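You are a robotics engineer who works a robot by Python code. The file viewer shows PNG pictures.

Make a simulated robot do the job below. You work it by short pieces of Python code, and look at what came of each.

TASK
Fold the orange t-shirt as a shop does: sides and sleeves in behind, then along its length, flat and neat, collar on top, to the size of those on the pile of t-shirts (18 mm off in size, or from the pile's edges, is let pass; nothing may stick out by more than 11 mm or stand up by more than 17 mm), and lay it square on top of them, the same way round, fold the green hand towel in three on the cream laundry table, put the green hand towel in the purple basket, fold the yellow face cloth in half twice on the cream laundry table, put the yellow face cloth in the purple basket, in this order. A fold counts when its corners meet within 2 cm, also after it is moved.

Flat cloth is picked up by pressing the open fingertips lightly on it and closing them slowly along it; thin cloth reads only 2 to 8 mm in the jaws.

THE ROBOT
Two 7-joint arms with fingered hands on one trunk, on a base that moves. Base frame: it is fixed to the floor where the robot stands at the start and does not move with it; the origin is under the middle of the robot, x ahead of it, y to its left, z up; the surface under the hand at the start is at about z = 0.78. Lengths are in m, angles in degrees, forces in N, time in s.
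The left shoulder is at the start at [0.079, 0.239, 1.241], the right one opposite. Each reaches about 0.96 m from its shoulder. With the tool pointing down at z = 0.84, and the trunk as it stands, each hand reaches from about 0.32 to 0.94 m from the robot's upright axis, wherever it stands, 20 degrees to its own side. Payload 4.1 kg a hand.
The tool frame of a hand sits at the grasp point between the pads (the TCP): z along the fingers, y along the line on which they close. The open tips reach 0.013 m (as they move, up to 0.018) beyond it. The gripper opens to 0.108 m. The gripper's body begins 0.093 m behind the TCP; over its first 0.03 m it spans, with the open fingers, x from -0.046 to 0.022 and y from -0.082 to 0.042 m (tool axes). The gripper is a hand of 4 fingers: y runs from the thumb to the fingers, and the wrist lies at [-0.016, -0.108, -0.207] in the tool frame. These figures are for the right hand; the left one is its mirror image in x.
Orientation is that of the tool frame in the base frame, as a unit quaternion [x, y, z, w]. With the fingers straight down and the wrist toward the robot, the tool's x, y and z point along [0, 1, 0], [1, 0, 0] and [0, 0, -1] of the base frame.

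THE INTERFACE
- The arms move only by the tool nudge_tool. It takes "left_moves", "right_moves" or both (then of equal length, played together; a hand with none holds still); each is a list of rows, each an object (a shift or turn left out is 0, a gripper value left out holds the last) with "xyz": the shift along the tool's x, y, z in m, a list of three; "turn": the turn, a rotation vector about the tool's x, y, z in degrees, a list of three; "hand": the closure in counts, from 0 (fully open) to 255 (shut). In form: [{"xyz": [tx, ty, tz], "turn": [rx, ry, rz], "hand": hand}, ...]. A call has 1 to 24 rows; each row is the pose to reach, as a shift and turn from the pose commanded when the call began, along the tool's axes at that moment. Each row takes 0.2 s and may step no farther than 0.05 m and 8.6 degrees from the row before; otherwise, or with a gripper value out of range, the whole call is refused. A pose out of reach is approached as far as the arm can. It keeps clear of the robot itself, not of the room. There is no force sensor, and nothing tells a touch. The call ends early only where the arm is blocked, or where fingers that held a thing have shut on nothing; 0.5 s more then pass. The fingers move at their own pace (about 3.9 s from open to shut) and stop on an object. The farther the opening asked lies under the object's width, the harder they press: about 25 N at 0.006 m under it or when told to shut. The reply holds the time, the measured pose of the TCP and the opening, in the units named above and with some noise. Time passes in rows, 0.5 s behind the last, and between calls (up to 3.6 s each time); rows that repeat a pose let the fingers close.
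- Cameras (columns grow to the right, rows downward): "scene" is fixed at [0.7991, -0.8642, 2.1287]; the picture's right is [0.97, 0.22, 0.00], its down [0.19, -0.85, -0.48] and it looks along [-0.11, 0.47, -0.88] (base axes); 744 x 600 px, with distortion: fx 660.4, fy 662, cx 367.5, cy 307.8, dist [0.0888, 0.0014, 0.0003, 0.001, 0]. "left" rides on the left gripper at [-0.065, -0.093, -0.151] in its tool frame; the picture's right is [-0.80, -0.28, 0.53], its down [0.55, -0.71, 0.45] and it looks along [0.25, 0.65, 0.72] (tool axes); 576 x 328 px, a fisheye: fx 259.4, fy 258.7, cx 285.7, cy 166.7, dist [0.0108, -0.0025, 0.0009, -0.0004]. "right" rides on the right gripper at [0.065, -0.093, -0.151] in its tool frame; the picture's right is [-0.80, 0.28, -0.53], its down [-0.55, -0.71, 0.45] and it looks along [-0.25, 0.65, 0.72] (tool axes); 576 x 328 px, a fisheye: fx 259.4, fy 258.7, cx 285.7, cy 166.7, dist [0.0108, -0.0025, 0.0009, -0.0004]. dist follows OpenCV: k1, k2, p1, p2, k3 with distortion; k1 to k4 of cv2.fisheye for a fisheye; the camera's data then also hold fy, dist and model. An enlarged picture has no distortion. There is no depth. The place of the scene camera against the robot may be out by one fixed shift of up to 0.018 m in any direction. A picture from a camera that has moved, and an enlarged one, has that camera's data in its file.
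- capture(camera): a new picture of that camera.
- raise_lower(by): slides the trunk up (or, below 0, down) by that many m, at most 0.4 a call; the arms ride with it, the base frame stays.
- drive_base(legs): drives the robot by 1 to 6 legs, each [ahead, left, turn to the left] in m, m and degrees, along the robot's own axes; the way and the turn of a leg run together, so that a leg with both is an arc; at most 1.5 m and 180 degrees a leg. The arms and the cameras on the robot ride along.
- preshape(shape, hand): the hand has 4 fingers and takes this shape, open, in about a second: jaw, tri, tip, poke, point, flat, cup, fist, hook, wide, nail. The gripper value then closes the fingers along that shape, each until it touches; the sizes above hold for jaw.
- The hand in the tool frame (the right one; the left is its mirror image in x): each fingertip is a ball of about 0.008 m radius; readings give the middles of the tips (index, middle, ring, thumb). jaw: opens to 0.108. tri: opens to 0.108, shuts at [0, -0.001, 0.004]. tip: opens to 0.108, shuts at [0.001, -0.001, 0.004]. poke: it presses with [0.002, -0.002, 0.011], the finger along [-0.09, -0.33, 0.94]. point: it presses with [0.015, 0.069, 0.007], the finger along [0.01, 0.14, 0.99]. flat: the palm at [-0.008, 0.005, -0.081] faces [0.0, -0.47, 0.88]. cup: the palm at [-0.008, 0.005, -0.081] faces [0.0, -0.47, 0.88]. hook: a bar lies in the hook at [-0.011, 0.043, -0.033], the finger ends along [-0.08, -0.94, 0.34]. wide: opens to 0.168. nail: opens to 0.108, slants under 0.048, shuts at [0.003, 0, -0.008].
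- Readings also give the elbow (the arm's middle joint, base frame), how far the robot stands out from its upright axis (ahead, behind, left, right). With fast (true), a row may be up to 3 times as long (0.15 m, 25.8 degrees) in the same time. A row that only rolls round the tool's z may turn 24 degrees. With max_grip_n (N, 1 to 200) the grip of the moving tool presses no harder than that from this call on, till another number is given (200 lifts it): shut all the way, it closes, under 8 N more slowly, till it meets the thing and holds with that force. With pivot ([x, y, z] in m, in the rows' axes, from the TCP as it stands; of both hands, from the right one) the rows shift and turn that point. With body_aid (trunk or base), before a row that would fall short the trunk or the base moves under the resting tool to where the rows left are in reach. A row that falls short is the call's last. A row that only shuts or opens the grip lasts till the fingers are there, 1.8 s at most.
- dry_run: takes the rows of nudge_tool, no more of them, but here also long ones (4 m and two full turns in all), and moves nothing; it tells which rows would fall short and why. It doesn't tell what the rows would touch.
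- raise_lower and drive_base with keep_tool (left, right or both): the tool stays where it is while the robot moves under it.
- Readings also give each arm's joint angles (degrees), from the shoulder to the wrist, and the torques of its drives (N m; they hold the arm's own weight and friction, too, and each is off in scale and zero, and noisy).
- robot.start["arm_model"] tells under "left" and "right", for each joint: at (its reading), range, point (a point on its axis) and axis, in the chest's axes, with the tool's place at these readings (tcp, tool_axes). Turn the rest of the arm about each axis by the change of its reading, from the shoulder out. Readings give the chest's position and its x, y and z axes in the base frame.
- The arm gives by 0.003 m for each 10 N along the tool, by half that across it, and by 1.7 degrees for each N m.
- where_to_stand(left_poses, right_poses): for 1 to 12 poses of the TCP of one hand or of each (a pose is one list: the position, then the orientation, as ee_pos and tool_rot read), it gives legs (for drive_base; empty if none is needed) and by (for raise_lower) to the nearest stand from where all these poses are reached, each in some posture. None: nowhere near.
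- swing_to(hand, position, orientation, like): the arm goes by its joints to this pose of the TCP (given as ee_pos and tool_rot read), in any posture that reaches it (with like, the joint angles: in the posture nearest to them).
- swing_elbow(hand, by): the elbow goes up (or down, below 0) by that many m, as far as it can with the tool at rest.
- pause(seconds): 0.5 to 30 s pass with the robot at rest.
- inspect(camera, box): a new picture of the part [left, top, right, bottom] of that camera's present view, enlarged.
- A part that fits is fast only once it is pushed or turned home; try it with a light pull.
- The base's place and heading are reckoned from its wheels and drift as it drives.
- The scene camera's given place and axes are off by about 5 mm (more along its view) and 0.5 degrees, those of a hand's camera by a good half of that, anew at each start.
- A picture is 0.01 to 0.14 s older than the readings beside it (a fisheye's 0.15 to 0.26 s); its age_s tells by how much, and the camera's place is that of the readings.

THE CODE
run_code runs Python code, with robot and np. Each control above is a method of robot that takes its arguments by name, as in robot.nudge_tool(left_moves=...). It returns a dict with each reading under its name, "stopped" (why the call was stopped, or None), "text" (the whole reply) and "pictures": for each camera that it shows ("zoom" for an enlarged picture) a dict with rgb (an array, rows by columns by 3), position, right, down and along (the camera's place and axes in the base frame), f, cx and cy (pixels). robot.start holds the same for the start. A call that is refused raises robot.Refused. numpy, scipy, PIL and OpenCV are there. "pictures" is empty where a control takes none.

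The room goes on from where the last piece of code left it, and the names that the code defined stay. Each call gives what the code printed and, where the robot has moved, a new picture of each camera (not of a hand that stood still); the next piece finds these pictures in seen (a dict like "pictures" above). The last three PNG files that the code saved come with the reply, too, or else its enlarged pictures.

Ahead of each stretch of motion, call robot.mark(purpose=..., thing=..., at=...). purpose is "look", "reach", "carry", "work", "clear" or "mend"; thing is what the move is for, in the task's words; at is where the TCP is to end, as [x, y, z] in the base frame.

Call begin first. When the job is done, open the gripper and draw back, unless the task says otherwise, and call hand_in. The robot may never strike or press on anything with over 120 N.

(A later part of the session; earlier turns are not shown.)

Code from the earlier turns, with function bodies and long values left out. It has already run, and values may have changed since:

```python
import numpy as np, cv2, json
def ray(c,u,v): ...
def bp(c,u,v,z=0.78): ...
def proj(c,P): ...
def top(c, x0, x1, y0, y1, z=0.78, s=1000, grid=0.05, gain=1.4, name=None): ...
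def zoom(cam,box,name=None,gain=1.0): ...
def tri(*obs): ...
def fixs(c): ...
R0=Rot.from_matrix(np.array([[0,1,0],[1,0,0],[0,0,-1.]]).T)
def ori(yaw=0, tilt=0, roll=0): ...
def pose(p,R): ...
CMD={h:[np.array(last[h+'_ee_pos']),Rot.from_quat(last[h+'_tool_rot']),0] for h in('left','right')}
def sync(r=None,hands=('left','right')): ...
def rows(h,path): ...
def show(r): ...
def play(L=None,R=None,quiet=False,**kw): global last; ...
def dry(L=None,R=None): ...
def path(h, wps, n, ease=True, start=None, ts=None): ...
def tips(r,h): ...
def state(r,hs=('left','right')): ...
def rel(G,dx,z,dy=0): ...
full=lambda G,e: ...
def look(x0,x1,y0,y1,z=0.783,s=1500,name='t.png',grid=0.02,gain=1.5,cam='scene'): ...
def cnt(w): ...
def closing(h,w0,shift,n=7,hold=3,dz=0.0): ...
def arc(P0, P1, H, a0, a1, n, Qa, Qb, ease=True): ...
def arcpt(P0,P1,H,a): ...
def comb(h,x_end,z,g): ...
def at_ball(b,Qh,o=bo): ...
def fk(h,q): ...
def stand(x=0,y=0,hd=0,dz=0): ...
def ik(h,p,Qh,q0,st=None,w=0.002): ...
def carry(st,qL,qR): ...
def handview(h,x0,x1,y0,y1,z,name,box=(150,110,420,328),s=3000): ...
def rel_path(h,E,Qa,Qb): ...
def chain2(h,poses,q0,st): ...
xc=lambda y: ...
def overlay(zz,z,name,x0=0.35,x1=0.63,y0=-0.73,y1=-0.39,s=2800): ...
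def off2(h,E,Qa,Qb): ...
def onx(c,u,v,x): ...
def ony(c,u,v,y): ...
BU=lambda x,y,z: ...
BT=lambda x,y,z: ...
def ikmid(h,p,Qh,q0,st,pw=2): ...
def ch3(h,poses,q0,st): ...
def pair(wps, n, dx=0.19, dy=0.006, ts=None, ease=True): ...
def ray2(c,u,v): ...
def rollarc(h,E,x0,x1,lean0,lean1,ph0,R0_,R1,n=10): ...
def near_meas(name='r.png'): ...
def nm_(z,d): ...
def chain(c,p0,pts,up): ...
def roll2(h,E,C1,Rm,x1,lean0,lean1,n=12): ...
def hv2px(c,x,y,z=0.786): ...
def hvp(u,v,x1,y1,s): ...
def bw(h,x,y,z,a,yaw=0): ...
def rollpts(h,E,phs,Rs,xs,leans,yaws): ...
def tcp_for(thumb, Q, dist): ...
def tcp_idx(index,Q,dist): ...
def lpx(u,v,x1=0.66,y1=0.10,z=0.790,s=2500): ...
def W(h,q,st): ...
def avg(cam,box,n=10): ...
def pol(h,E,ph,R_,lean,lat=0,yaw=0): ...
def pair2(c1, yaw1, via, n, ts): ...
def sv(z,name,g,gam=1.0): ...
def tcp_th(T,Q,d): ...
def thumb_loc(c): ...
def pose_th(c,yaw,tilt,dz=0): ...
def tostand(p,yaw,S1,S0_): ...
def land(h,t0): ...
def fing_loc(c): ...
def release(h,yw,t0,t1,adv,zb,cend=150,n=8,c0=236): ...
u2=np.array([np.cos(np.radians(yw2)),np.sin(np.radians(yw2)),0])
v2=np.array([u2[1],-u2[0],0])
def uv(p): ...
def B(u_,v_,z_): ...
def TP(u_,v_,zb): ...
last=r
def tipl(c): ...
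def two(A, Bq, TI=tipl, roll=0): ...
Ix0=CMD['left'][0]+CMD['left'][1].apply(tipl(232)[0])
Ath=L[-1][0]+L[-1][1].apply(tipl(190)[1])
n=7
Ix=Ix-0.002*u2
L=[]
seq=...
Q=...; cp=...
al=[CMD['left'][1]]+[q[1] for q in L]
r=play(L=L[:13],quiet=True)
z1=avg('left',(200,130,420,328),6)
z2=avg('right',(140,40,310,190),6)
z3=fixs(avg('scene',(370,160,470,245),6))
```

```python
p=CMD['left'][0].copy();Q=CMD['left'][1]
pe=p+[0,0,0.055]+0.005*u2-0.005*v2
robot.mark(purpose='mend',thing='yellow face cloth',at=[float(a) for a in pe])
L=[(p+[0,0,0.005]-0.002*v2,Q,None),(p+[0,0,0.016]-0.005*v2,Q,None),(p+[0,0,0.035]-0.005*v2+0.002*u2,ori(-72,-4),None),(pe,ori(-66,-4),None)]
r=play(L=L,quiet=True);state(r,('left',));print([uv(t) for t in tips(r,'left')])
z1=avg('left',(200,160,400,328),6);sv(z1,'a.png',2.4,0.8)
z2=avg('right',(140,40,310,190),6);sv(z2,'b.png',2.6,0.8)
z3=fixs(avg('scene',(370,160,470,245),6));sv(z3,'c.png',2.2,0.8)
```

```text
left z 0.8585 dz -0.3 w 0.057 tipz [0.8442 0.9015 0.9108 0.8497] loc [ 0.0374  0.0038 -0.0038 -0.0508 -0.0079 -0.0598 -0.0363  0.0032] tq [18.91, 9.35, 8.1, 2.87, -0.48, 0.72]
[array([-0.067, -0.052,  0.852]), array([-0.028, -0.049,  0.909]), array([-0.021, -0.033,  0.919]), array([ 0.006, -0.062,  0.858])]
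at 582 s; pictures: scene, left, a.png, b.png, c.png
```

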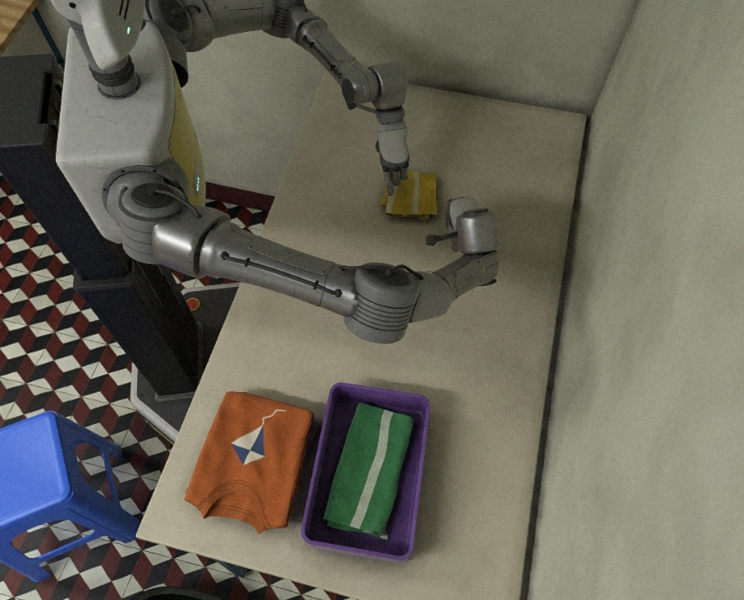

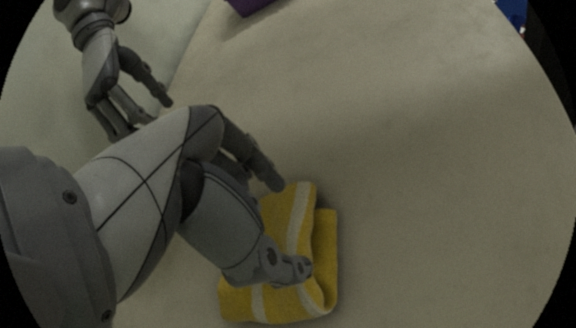

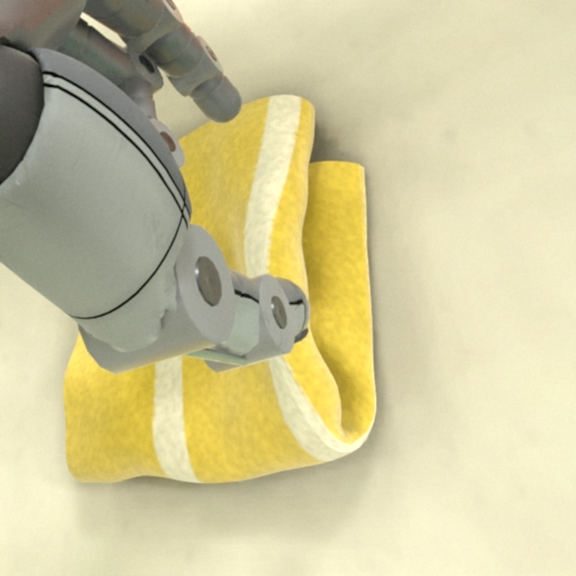

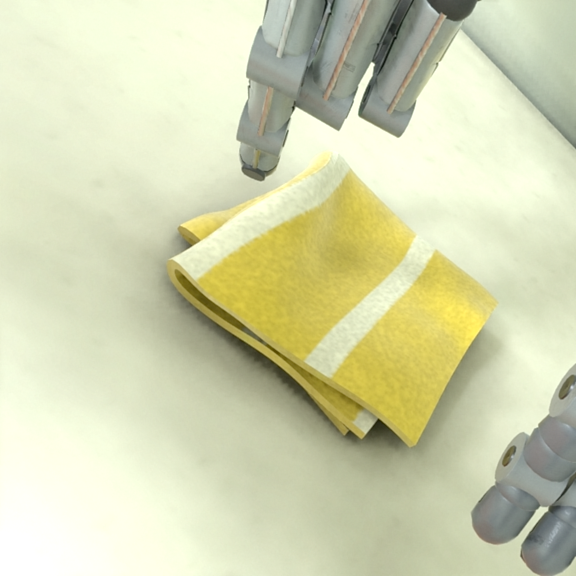

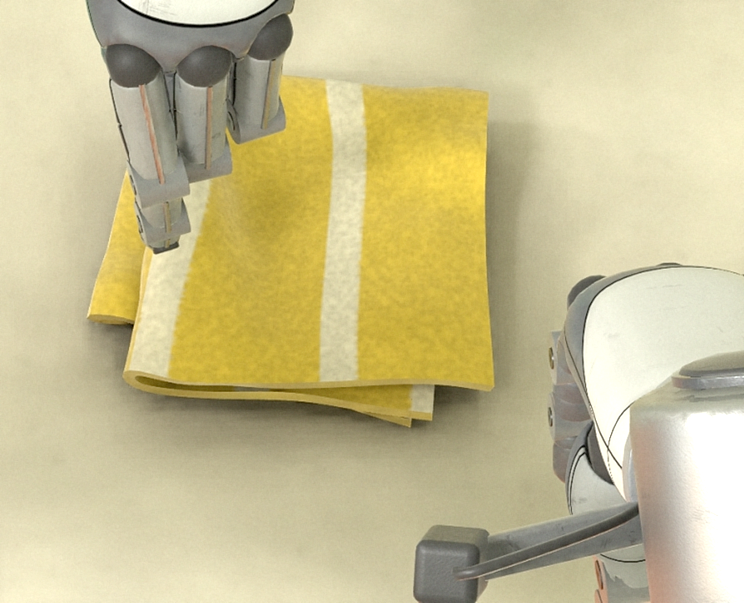

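```python
for nm,o in {'bot corner':((z1,364,166),(z2,179,230),(z3,87,317)),'toptube':((z1,312,103),(z2,168,266),(z3,124,377)),'stripe end R':((z1,299,97),(z2,172,258),(z3,130,369)),'stripe end L':((z1,270,96),(z2,197,279),(z3,168,376)),'kinktop':((z1,330,461),(z2,349,168)),'kink2':((z1,352,445),(z2,331,152)),'stripe crest':((z1,200,482),(z2,416,233),(z3,326,80)),'crestfree':((z1,76,479),(z2,497,303),(z3,487,93))}.items():
    p,e=tri(*o);print(nm,uv(p),np.round(e,4))
for nm,(a,b,zz) in {'apex a':(368,230,0.785),'apex b':(374,330,0.785),'apex c':(376,410,0.787),'topapex a':(303,240,0.80),'topapex a2':(303,240,0.792),'topapex b':(325,370,0.803),'stripe mid':(257,240,0.802),'stripe b':(285,380,0.81)}.items():
    print(nm,uv(bp(z1,a,b,zz)))
top(z3,0.57,0.78,0.07,0.29,z=0.797,s=3600,grid=0.02,gain=2,name='a.png')
top(z1,0.57,0.78,0.07,0.29,z=0.797,s=3600,grid=0.02,gain=2,name='b.png')
```

```text
bot corner [-0.051 -0.075  0.784] [0.0004 0.0007 0.001 ]
toptube [-0.083 -0.063  0.792] [0.0004 0.0005 0.0008]
stripe end R [-0.085 -0.061  0.799] [0.0012 0.0006 0.0008]
stripe end L [-0.089 -0.048  0.801] [0.0003 0.0005 0.0008]
kinktop [ 0.045 -0.039  0.804] [0.0031 0.0031]
kink2 [ 0.042 -0.05   0.808] [0.0024 0.0024]
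stripe crest [0.044 0.011 0.799] [0.0008 0.0005 0.0005]
crestfree [0.036 0.07  0.8  ] [0.0013 0.0011 0.0008]
apex a [-0.026 -0.069  0.785]
apex b [ 0.008 -0.061  0.785]
apex c [ 0.033 -0.055  0.787]
topapex a [-0.026 -0.048  0.8  ]
topapex a2 [-0.028 -0.045  0.792]
topapex b [ 0.019 -0.047  0.803]
stripe mid [-0.031 -0.03   0.802]
stripe b [ 0.02  -0.035  0.81 ]
at 582 s; pictures: a.png, b.png
```

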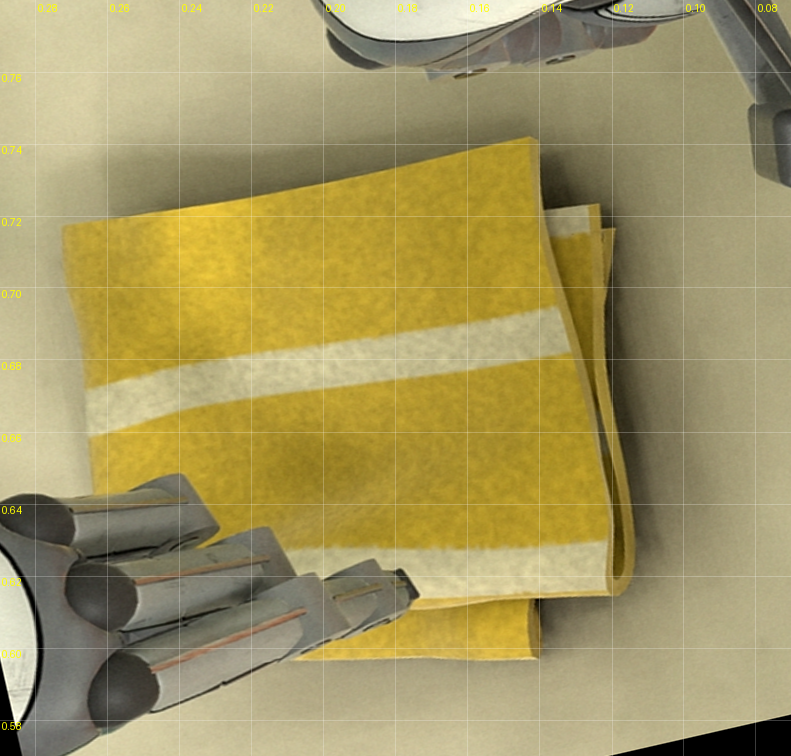

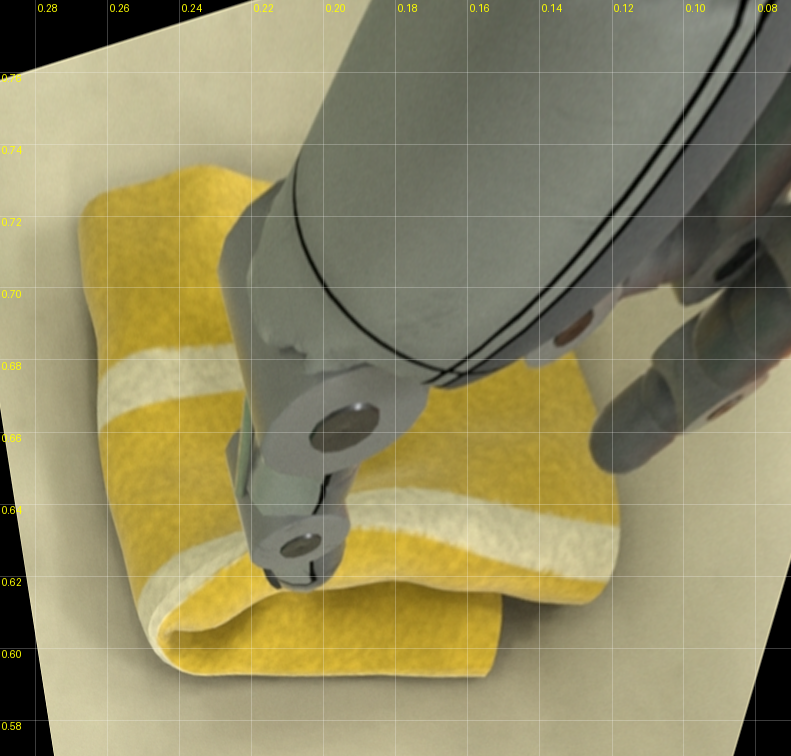

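```python
A0=B(-0.081,-0.034,0.787+0.008);B0=B(-0.095,0.036,0.789+0.008)
pS,QS,cS=two(A0,B0);print(pS,(QS*R0.inv()).as_euler('ZXY',degrees=True),cS)
L=path('left',[(pS+[0,0,0.035],QS,cS)],10)
d=robot.dry_run(left_moves=rows('left',L));print(d['text'][:100])
if 'every row is in reach' in d['text']:
    robot.mark(purpose='mend',thing='yellow face cloth',at=[float(a) for a in pS])
    r=play(L=L);state(r,('left',));print([uv(t) for t in tips(r,'left')])
    zl=handview('left',0.59,0.77,0.06,0.20,0.789,'a.png',box=(220,130,420,328),s=5000)
    z1=avg('left',(220,130,400,310),6);sv(z1,'b.png',2.4,0.8)
    z2=avg('right',(140,40,310,190),6);sv(z2,'c.png',2.6,0.8)
```

```text
[0.6784 0.1304 0.7991] [ 4.2381  0.     -2.2003] 122.0
WARN step left 0.010830714172148885 8.739044009372922
every row is in reach
left fingertips at the last pose, as now bent (base frame): [[0.716, 0.134, 0.
Traceback (most recent call last):
  File "code301", line 7, in <module>
    r=play(L=L);state(r,('left',));print([uv(t) for t in tips(r,'left')])
  File "code7", line 30, in play
    r=robot.nudge_tool(**a,**kw);last=r
Refused: row 5 steps farther than a row can; nothing moved
at 582 s; pictures: scene
```

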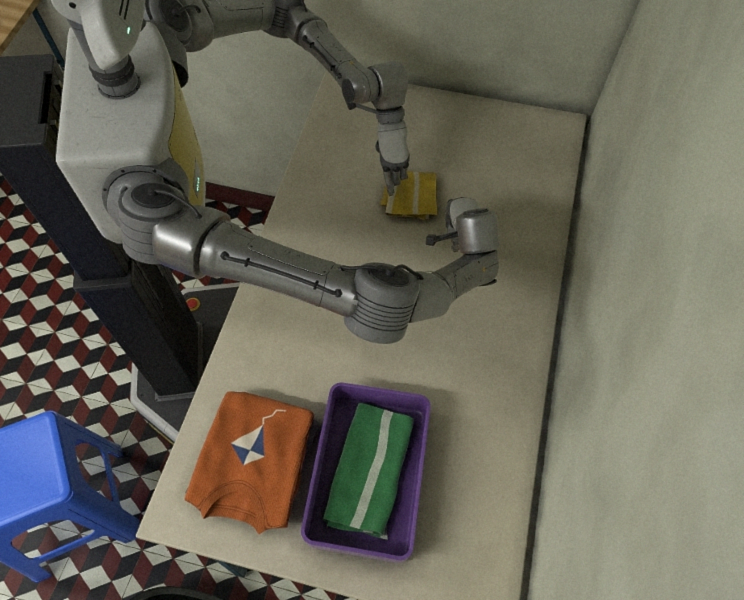

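```python
L=path('left',[(pS+[0,0,0.035],QS,cS)],11)
robot.mark(purpose='mend',thing='yellow face cloth',at=[float(a) for a in pS])
r=play(L=L);state(r,('left',));print([uv(t) for t in tips(r,'left')])
zl=handview('left',0.59,0.77,0.06,0.20,0.789,'a.png',box=(220,130,420,328),s=5000)
z1=avg('left',(220,130,400,310),6);sv(z1,'b.png',2.4,0.8)
z2=avg('right',(140,40,310,190),6);sv(z2,'c.png',2.6,0.8)
```

```text
left [0.679, 0.132, 0.8338] err mm [ 0.6  1.6 -0.3] rot [-0.2 -0.2  0.2] w 0.0557 elbow [0.282, 0.309, 0.936]
right [0.7907, 0.0227, 0.8892] err mm [ 1.   0.4 -0.8] rot [-0.  -0.2  0.1] w 0.0413 elbow [0.697, -0.369, 1.233]
t 584.6 out [0.71, 0.29, 0.44, 0.5] chest [0.1565, -0.1289, 1.2395]
  left z 0.8338 dz -0.3 w 0.0557 tipz [0.8229 0.8764 0.884  0.8216] loc [ 0.0349  0.0043 -0.0038 -0.0508 -0.0076 -0.0586 -0.0355  0.0027] tq [16.69, 3.54, 5.22, 6.12, -1.28, 0.74]
[array([-0.093,  0.037,  0.831]), array([-0.077, -0.003,  0.884]), array([-0.059, -0.004,  0.892]), array([-0.081, -0.033,  0.83 ])]
at 585 s; pictures: scene, left, a.png, b.png, c.png
```

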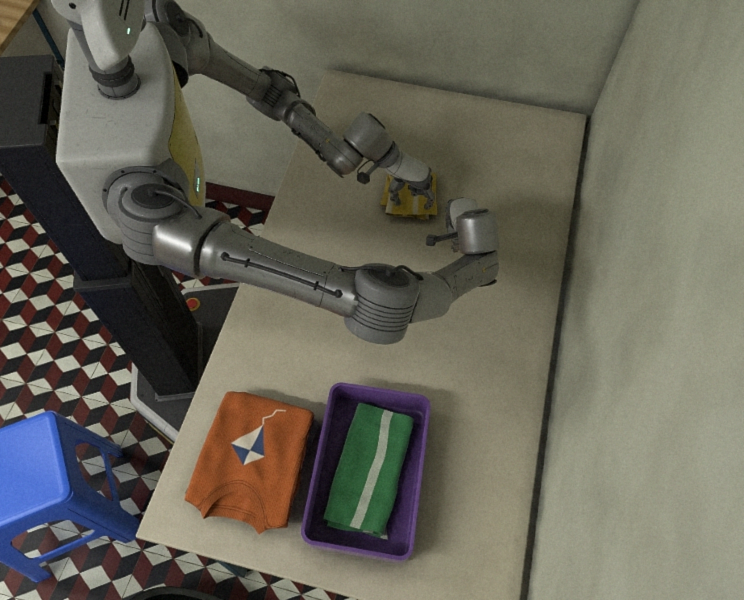

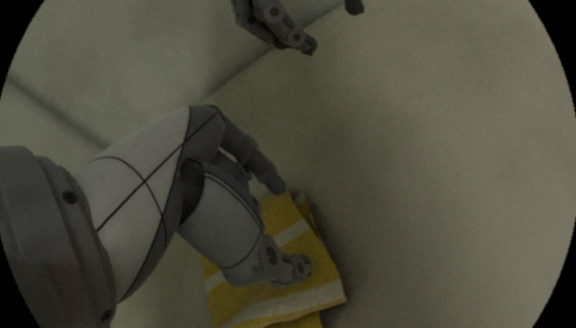

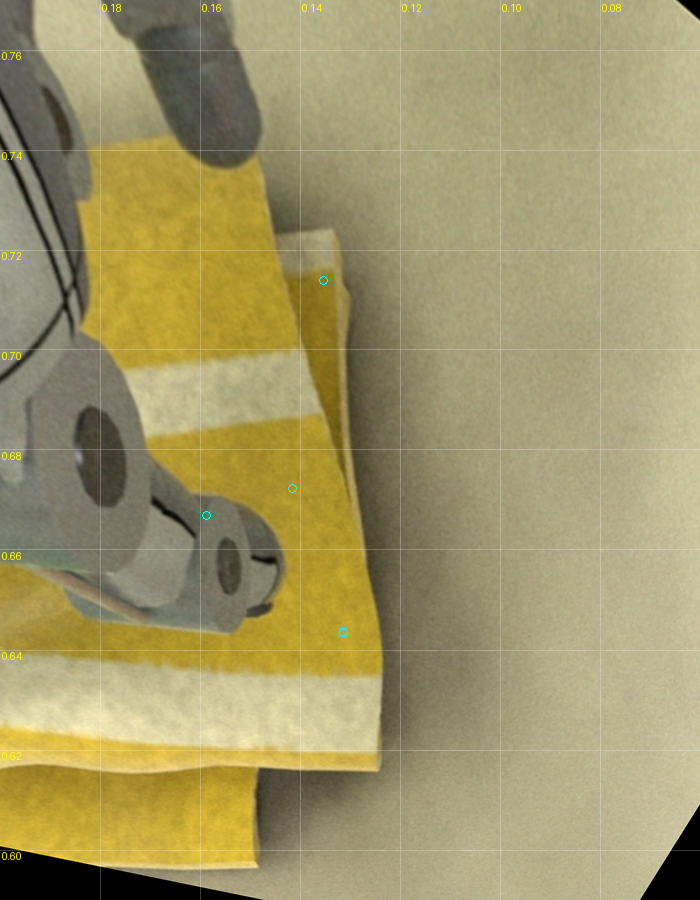

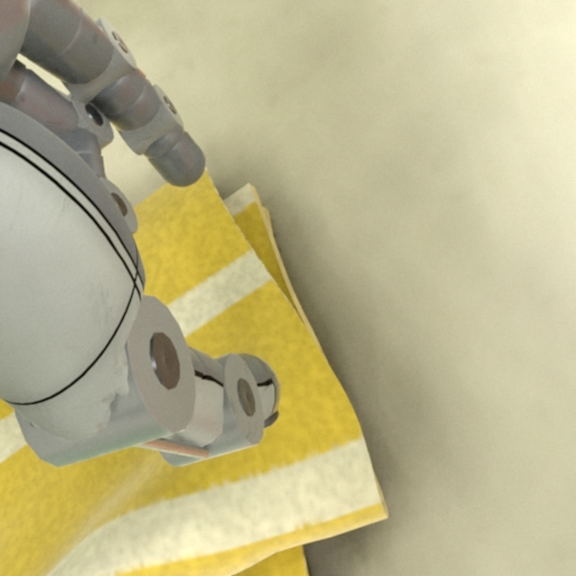

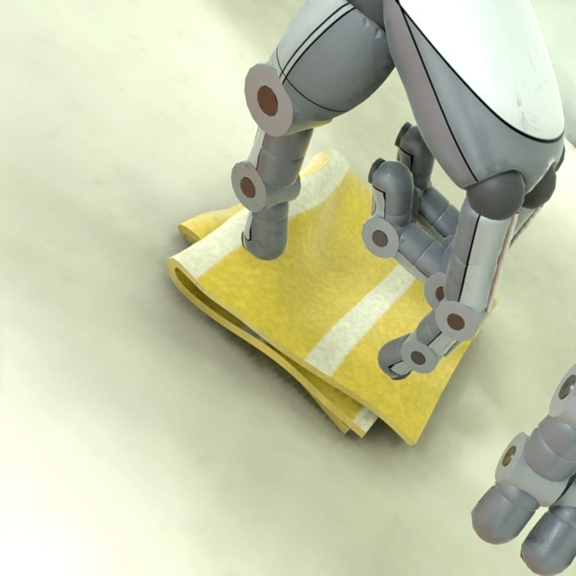

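```python
pP=pS+[0.003,-0.001,0];Ix=pP+QS.apply(tipl(cS)[0]);yS=4.24
def poseI(Ix,zi,zt,c,y_,cl=None):
    fi_,th_=tipl(c if cl is None else cl);dd=fi_[1]-th_[1]
    Q=ori(y_,np.degrees(np.arcsin((zi-zt+(fi_[2]-th_[2]))/dd)))
    b=Ix.copy();b[2]=zi+0.008
    return (b-Q.apply(fi_),Q,c)
L=[poseI(Ix,zi,zt,cS,yS) for zi,zt in[(0.805,0.806),(0.793,0.795),(0.787,0.789),(0.7855,0.7865),(0.7855,0.7862)]]
L=[(a,b,None) for a,b,c in L]
robot.mark(purpose='mend',thing='yellow face cloth',at=[float(a) for a in L[-1][0]])
r=play(L=L,quiet=True);state(r,('left',));print([uv(t) for t in tips(r,'left')])
z2=avg('right',(170,90,300,190),6);sv(z2,'c.png',2.6,0.8)
```

```text
left z 0.7978 dz 0.8 w 0.0566 tipz [0.7856 0.8406 0.8485 0.7871] loc [ 0.0353  0.0042 -0.0038 -0.0508 -0.0076 -0.0586 -0.0355  0.0027] tq [15.53, 3.05, 4.36, 4.62, -0.72, 0.33]
[array([-0.096,  0.039,  0.794]), array([-0.08 ,  0.002,  0.849]), array([-0.062,  0.001,  0.856]), array([-0.083, -0.031,  0.795])]
at 586 s; pictures: scene, left, c.png
```

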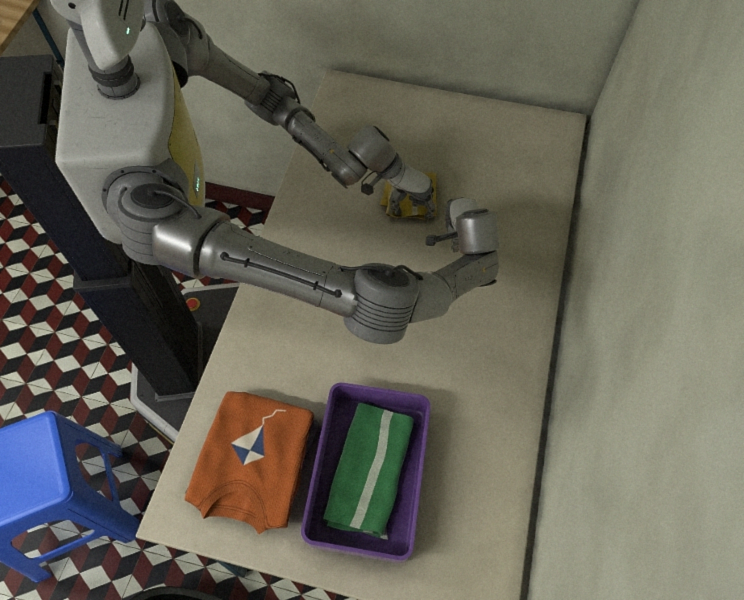

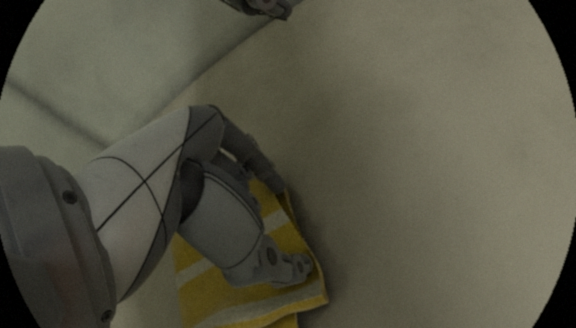

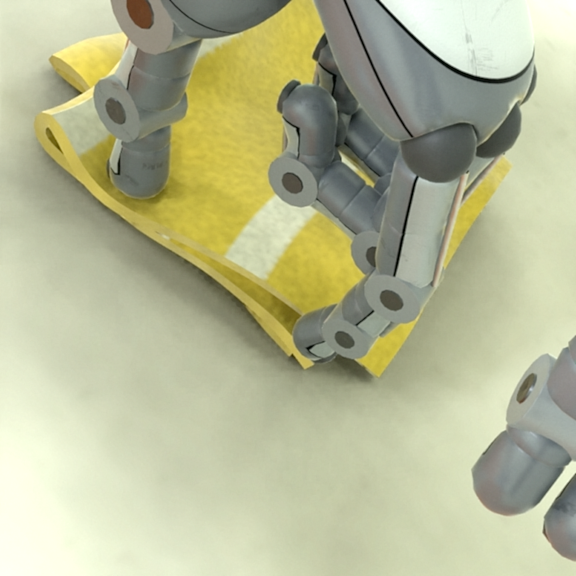

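```python
L=[poseI(Ix,0.784,0.7868,cS,yS)];L[0]=(L[0][0],L[0][1],None);cp=cS
for c in[112,101,90,79,68,68]:
    L.append(poseI(Ix,0.784,0.7868,c,yS,0.7*c+0.3*cp));cp=c
robot.mark(purpose='mend',thing='yellow face cloth',at=[float(a) for a in L[-1][0]])
r=play(L=L,quiet=True);state(r,('left',));print([uv(t) for t in tips(r,'left')])
z2=avg('right',(160,90,300,190),6);sv(z2,'c.png',2.6,0.8)
zl=handview('left',0.57,0.77,0.06,0.20,0.789,'a.png',box=(200,130,420,328),s=4500)
z3=fixs(avg('scene',(370,160,470,245),6));sv(z3,'b.png',2.2,0.8)
```

```text
left z 0.7971 dz 0.8 w 0.0515 tipz [0.7844 0.8438 0.8521 0.7872] loc [ 0.026   0.0041 -0.0041 -0.0546 -0.0064 -0.0629 -0.0345  0.0027] tq [15.94, 3.4, 4.94, 5.79, -1.17, 0.68]
[array([-0.092,  0.018,  0.792]), array([-0.078, -0.009,  0.852]), array([-0.06 , -0.008,  0.86 ]), array([-0.08 , -0.041,  0.795])]
at 588 s; pictures: scene, left, c.png, a.png, b.png
```

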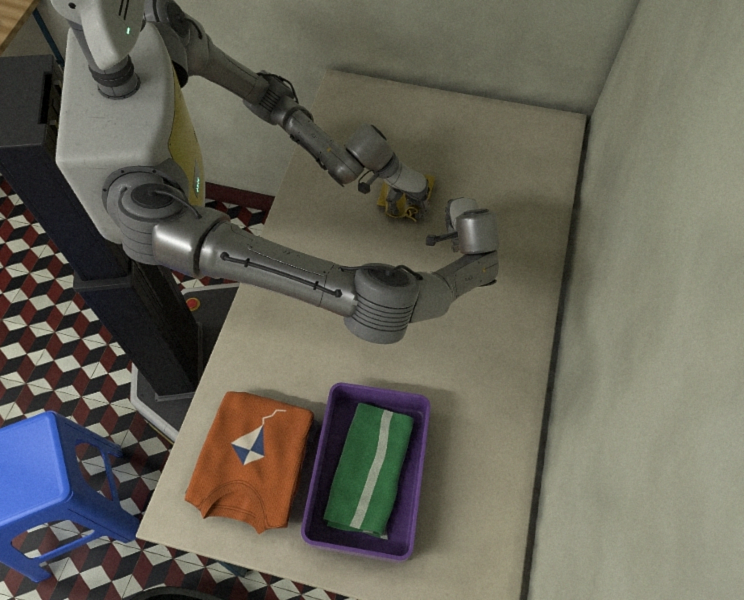

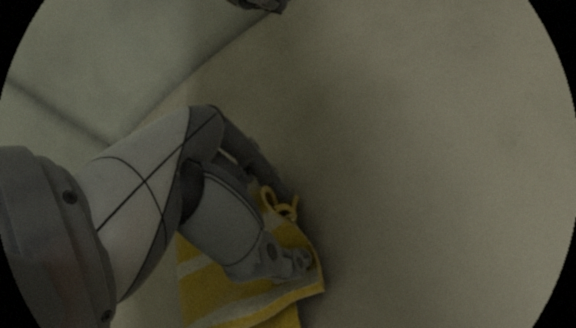

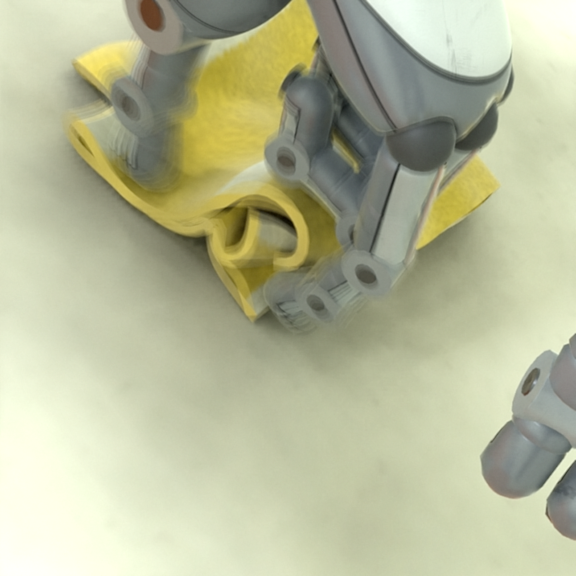

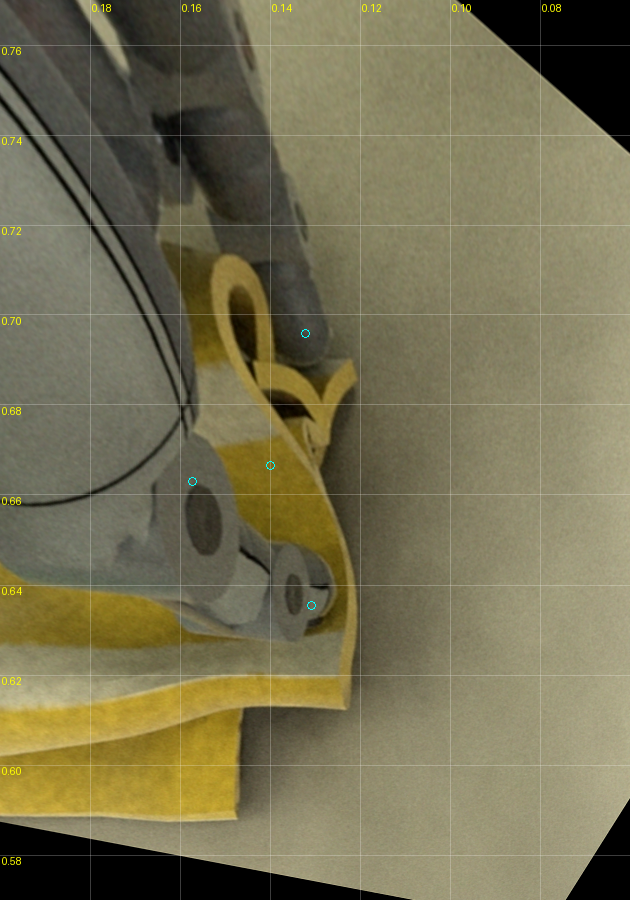

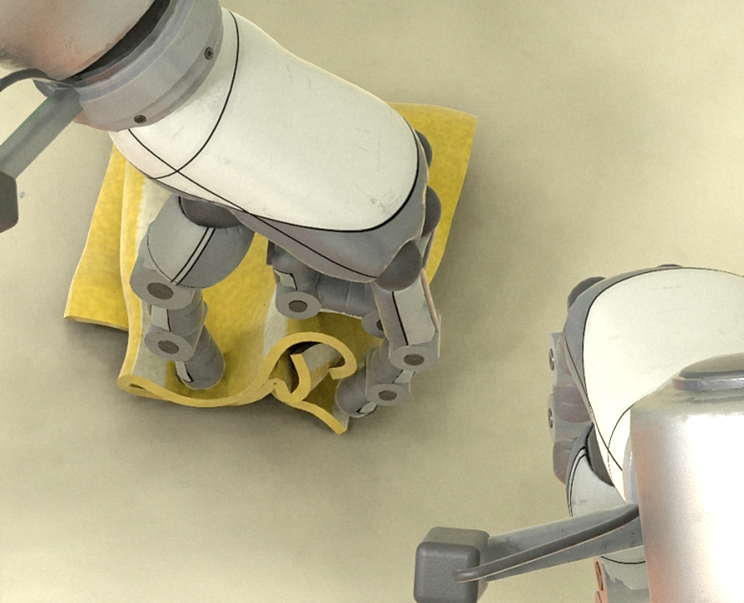

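```python
r=robot.capture(camera='left');print(r['text'][:900])
if 'left_fingertips' in r: last=r;print([uv(t) for t in tips(r,'left')])
z2=avg('right',(160,90,300,190),6);sv(z2,'c.png',2.6,0.8)
z1=avg('left',(200,150,400,328),6);sv(z1,'a.png',2.4,0.8)
z3=fixs(avg('scene',(370,160,470,245),6));sv(z3,'b.png',2.2,0.8)
```

```text
taken
at 588 s; pictures: c.png, a.png, b.png
```

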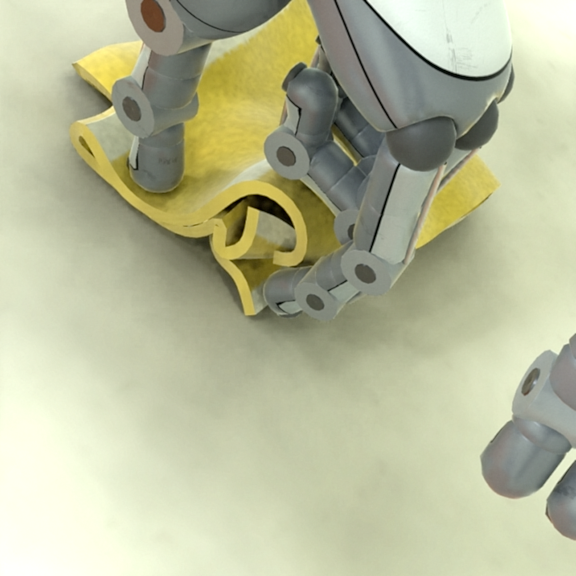

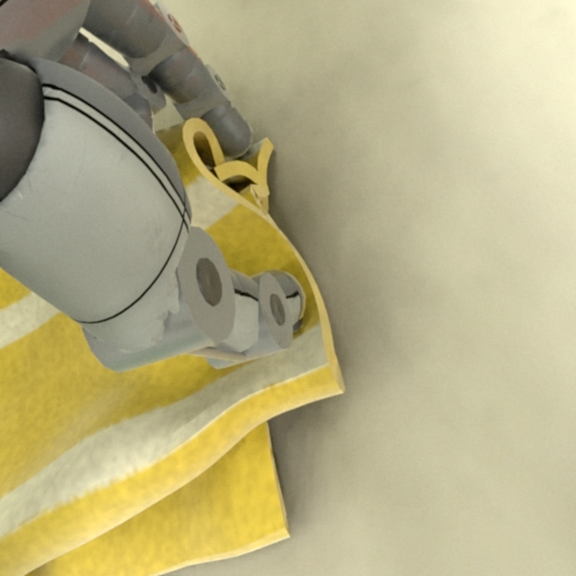

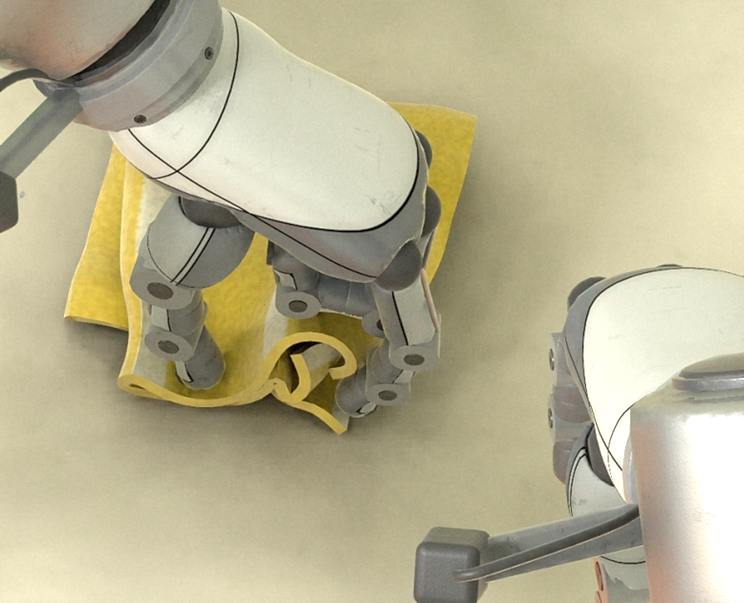

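```python
p=CMD['left'][0].copy();Q=CMD['left'][1]
pe=p+[0,0,0.06]-0.01*u2
robot.mark(purpose='mend',thing='yellow face cloth',at=[float(a) for a in pe])
L=[(p+[0,0,dz]+dv*v2+du*u2,Q,None) for dz,dv,du in[(0.002,0.001,0),(0.004,0.003,0),(0.006,0.005,0),(0.008,0.006,0),(0.014,0.007,-0.002),(0.03,0.005,-0.006),(0.06,0,-0.01)]]
r=play(L=L,quiet=True);state(r,('left',));print([uv(t) for t in tips(r,'left')])
z2=avg('right',(140,40,310,190),6);sv(z2,'c.png',2.6,0.8)
z1=avg('left',(180,150,400,328),6);sv(z1,'a.png',2.4,0.8)
z3=fixs(avg('scene',(370,160,470,245),6));sv(z3,'b.png',2.2,0.8)
```

```text
left z 0.8565 dz 0.2 w 0.0538 tipz [0.8442 0.8991 0.9085 0.8475] loc [ 0.035   0.0036 -0.0047 -0.0505 -0.0061 -0.0599 -0.0357  0.0018] tq [17.9, 2.78, 5.43, 5.48, -1.15, 0.54]
[array([-0.103,  0.027,  0.852]), array([-0.089, -0.009,  0.907]), array([-0.071, -0.008,  0.917]), array([-0.089, -0.042,  0.855])]
at 590 s; pictures: scene, left, c.png, a.png, b.png
```

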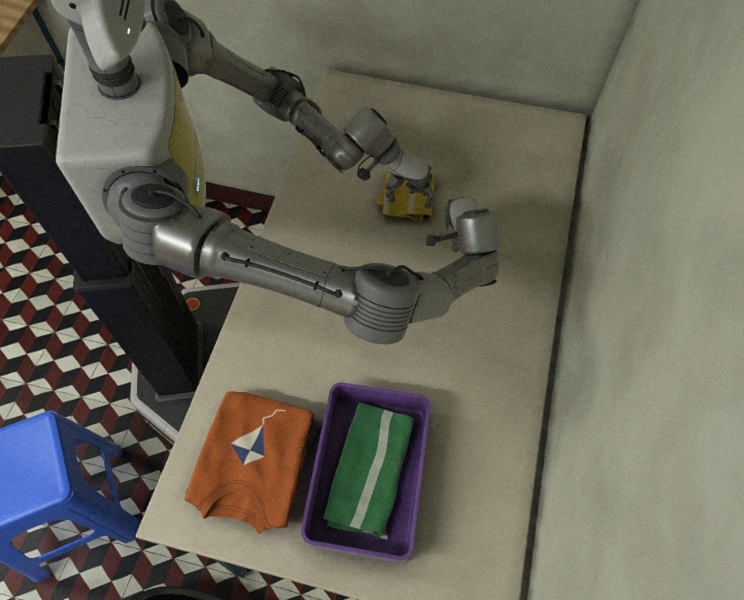

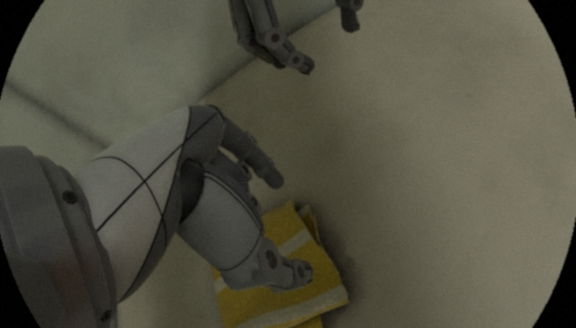

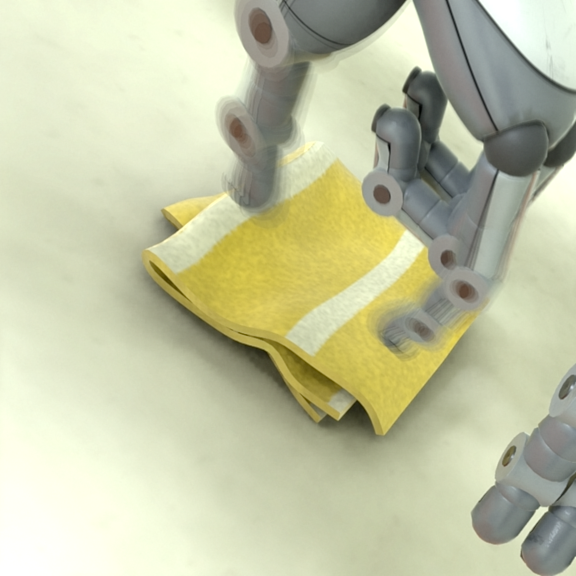

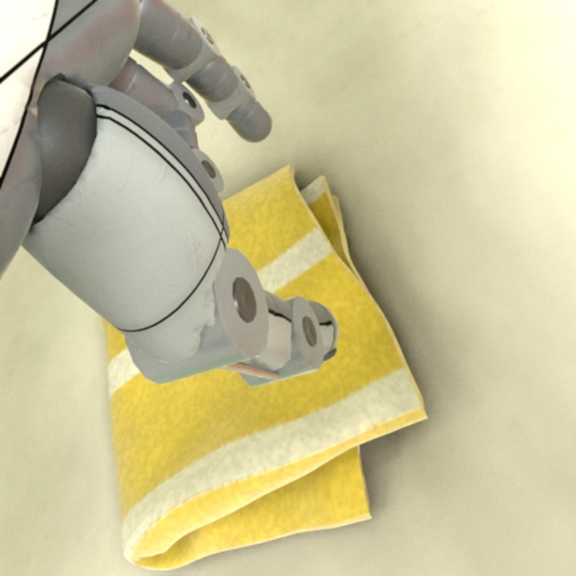

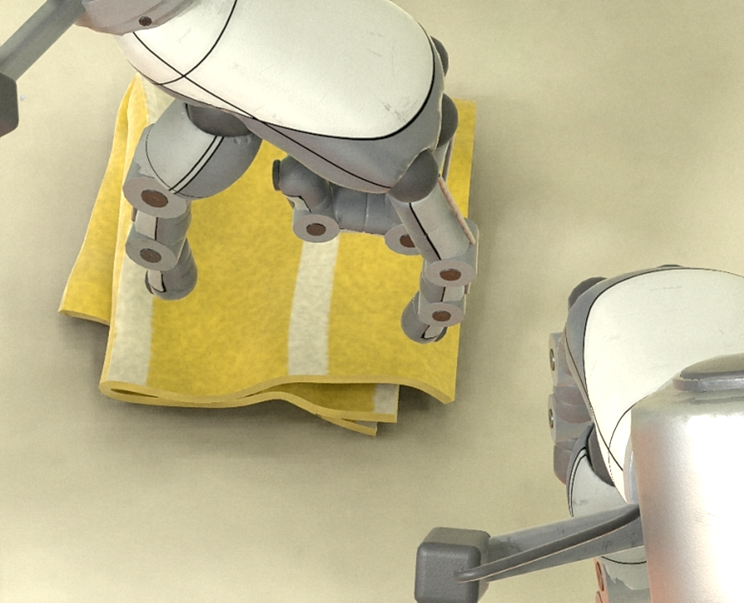

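```python
za=fixs(avg('scene',(374,200,400,221),14));sv(za,'a.png',2.8,0.7)
zb=avg('right',(170,85,215,130),14);sv(zb,'b.png',3.2,0.65)
zc=avg('right',(205,115,275,180),14);sv(zc,'c.png',3.2,0.65)
```

```text
at 590 s; pictures: a.png, b.png, c.png
```

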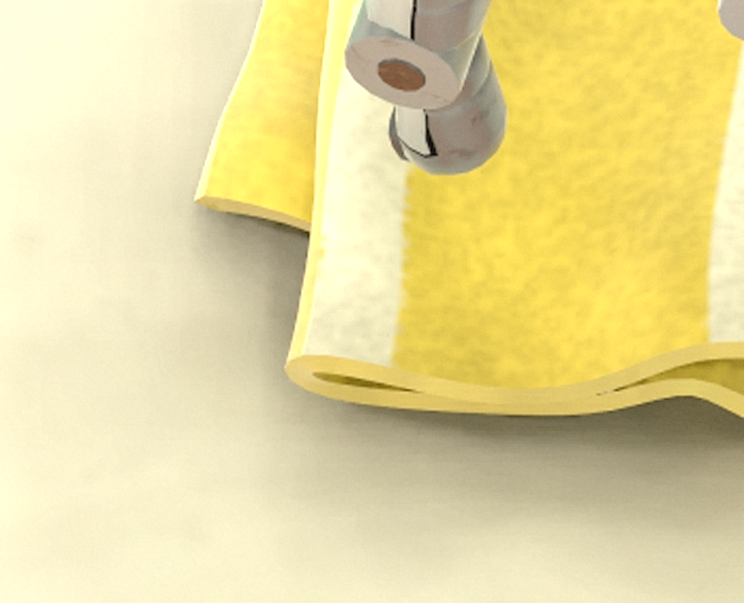

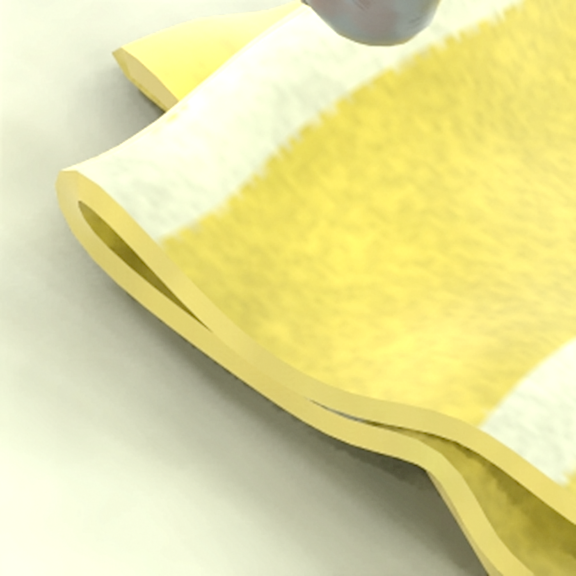

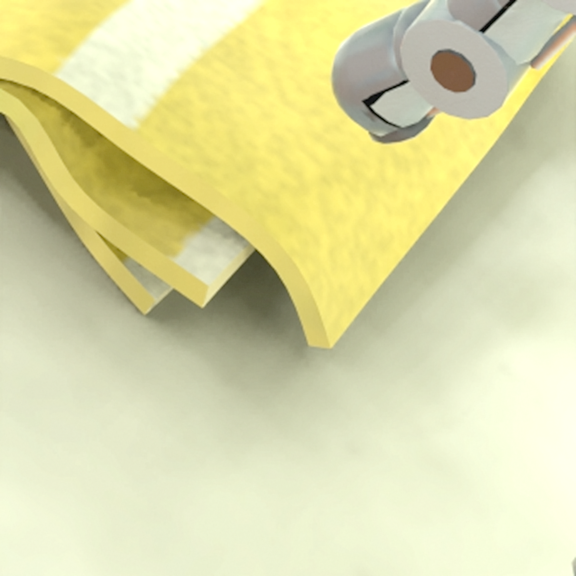

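```python
for nm,o in {'bot corner':((z1,371,518),(z2,163,211),(z3,58,311)),'toptube':((z1,427,418),(z2,144,254),(z3,100,388)),'T_R':((z1,290,166),(z2,383,434),(z3,454,403)),'B_R':((z1,325,176),(z2,337,419),(z3,396,421)),'stripe end':((z1,335,251),(z2,310,355),(z3,328,375))}.items():
    p,e=tri(*o);print(nm,uv(p),np.round(e,4))
print('bot edge',uv(bp(z1,360,448,0.787)),'B_L',uv(bp(z3,376,434,0.783)))
zl=handview('left',0.57,0.77,0.06,0.28,0.795,'a.png',box=(180,150,420,328),s=3600)
```

```text
bot corner [-0.047 -0.085  0.784] [0.0006 0.0006 0.0011]
toptube [-0.087 -0.072  0.792] [0.0008 0.001  0.0016]
T_R [-0.089  0.053  0.785] [0.0003 0.0008 0.0011]
B_R [-0.103  0.031  0.792] [0.0001 0.0003 0.0004]
stripe end [-0.085  0.005  0.793] [0.0065 0.0037 0.0038]
bot edge [-0.056 -0.066  0.787] B_L [-0.102  0.025  0.783]
at 590 s; pictures: a.png
```

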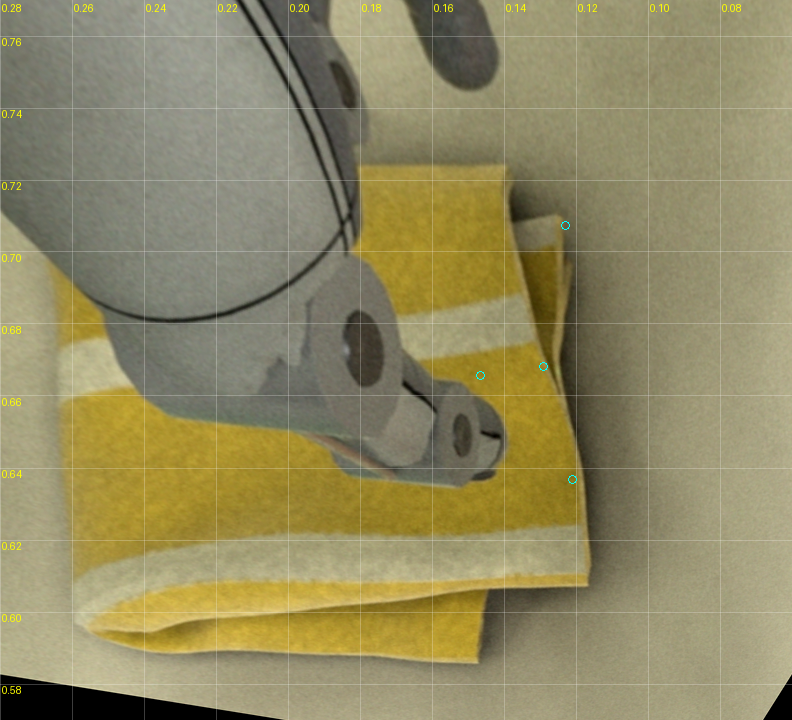

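```python
def jawr(c):
    f=(255-c)/255
    return np.array([-0.0005,0.0075+0.0545*f,0.004]),np.array([0.001-0.008*f,-0.009-0.052*f,0.003-0.001*f])
A0=np.array([0.630,0.1215,0.786+0.008]);B0=np.array([0.6265,0.1725,0.7922+0.008])
pS,QS,cS=two(A0,B0,jawr);print(pS,(QS*R0.inv()).as_euler('ZXY',degrees=True),cS)
n=15
L=path('left',[(np.array([0.71,0.24,0.90]),ori(-18,2),None),(np.array([0.80,0.39,0.92]),ori(-50,2),None)],n,ts=[0.42,1.0])
R=path('right',[(np.array([0.76,0.04,0.89]),ori(101,6),None),(pS+[0.012,-0.012,0.06],QS,cS),(pS+[0,0,0.035],QS,cS)],n,ts=[0.3,0.82,1.0])
print([round(float(np.linalg.norm(a[0]-b[0])),3) for a,b in zip(L,R)])
d=robot.dry_run(left_moves=rows('left',L),right_moves=rows('right',R));print(d['text'][:100])
if 'every row is in reach' in d['text']:
    robot.mark(purpose='mend',thing='yellow face cloth',at=[float(a) for a in pS])
    r=play(L,R);state(r,('right',));print(np.round(tips(r,'right'),4),r['right_joint angles'])
    zr=handview('right',0.57,0.77,0.06,0.28,0.792,'a.png',box=(180,130,400,328),s=3600)
```

```text
[0.6272 0.1468 0.8004] [92.6687  0.     -8.397 ] 171.5
[0.158, 0.161, 0.166, 0.171, 0.178, 0.183, 0.187, 0.193, 0.204, 0.221, 0.241, 0.261, 0.281, 0.297, 0.31]
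every row is in reach
left fingertips at the last pose, as now bent (base frame): [[0.829, 0.356, 0.
left [0.7993, 0.391, 0.9186] err mm [-0.7  1.  -1.4] rot [-0.2 -0.1 -0.1] w 0.0774 elbow [0.403, 0.389, 1.128]
right [0.628, 0.1475, 0.8342] err mm [ 0.8  0.7 -1.2] rot [-0.  -0.1 -0. ] w 0.0342 elbow [0.694, -0.252, 1.231]
t 594.8 out [0.84, 0.29, 0.48, 0.38] chest [0.1567, -0.1268, 1.2393]
  right z 0.8342 dz -1.2 w 0.0342 tipz [0.8249 0.8259 0.8298 0.8194] loc [ 0.0248  0.005   0.0259  0.0041  0.0263  0.0003 -0.0264  0.003 ] tq [28.6, 7.25, 10.76, -0.57, 0.4, -0.65]
[[0.6187 0.1724 0.8329]
 [0.6356 0.1741 0.8339]
 [0.6536 0.1748 0.8378]
 [0.6309 0.1219 0.8274]] [85.5, 29.4, -120.0, 92.9, -27.1, -7.3, 119.3]
at 595 s; pictures: scene, right, left, a.png
```

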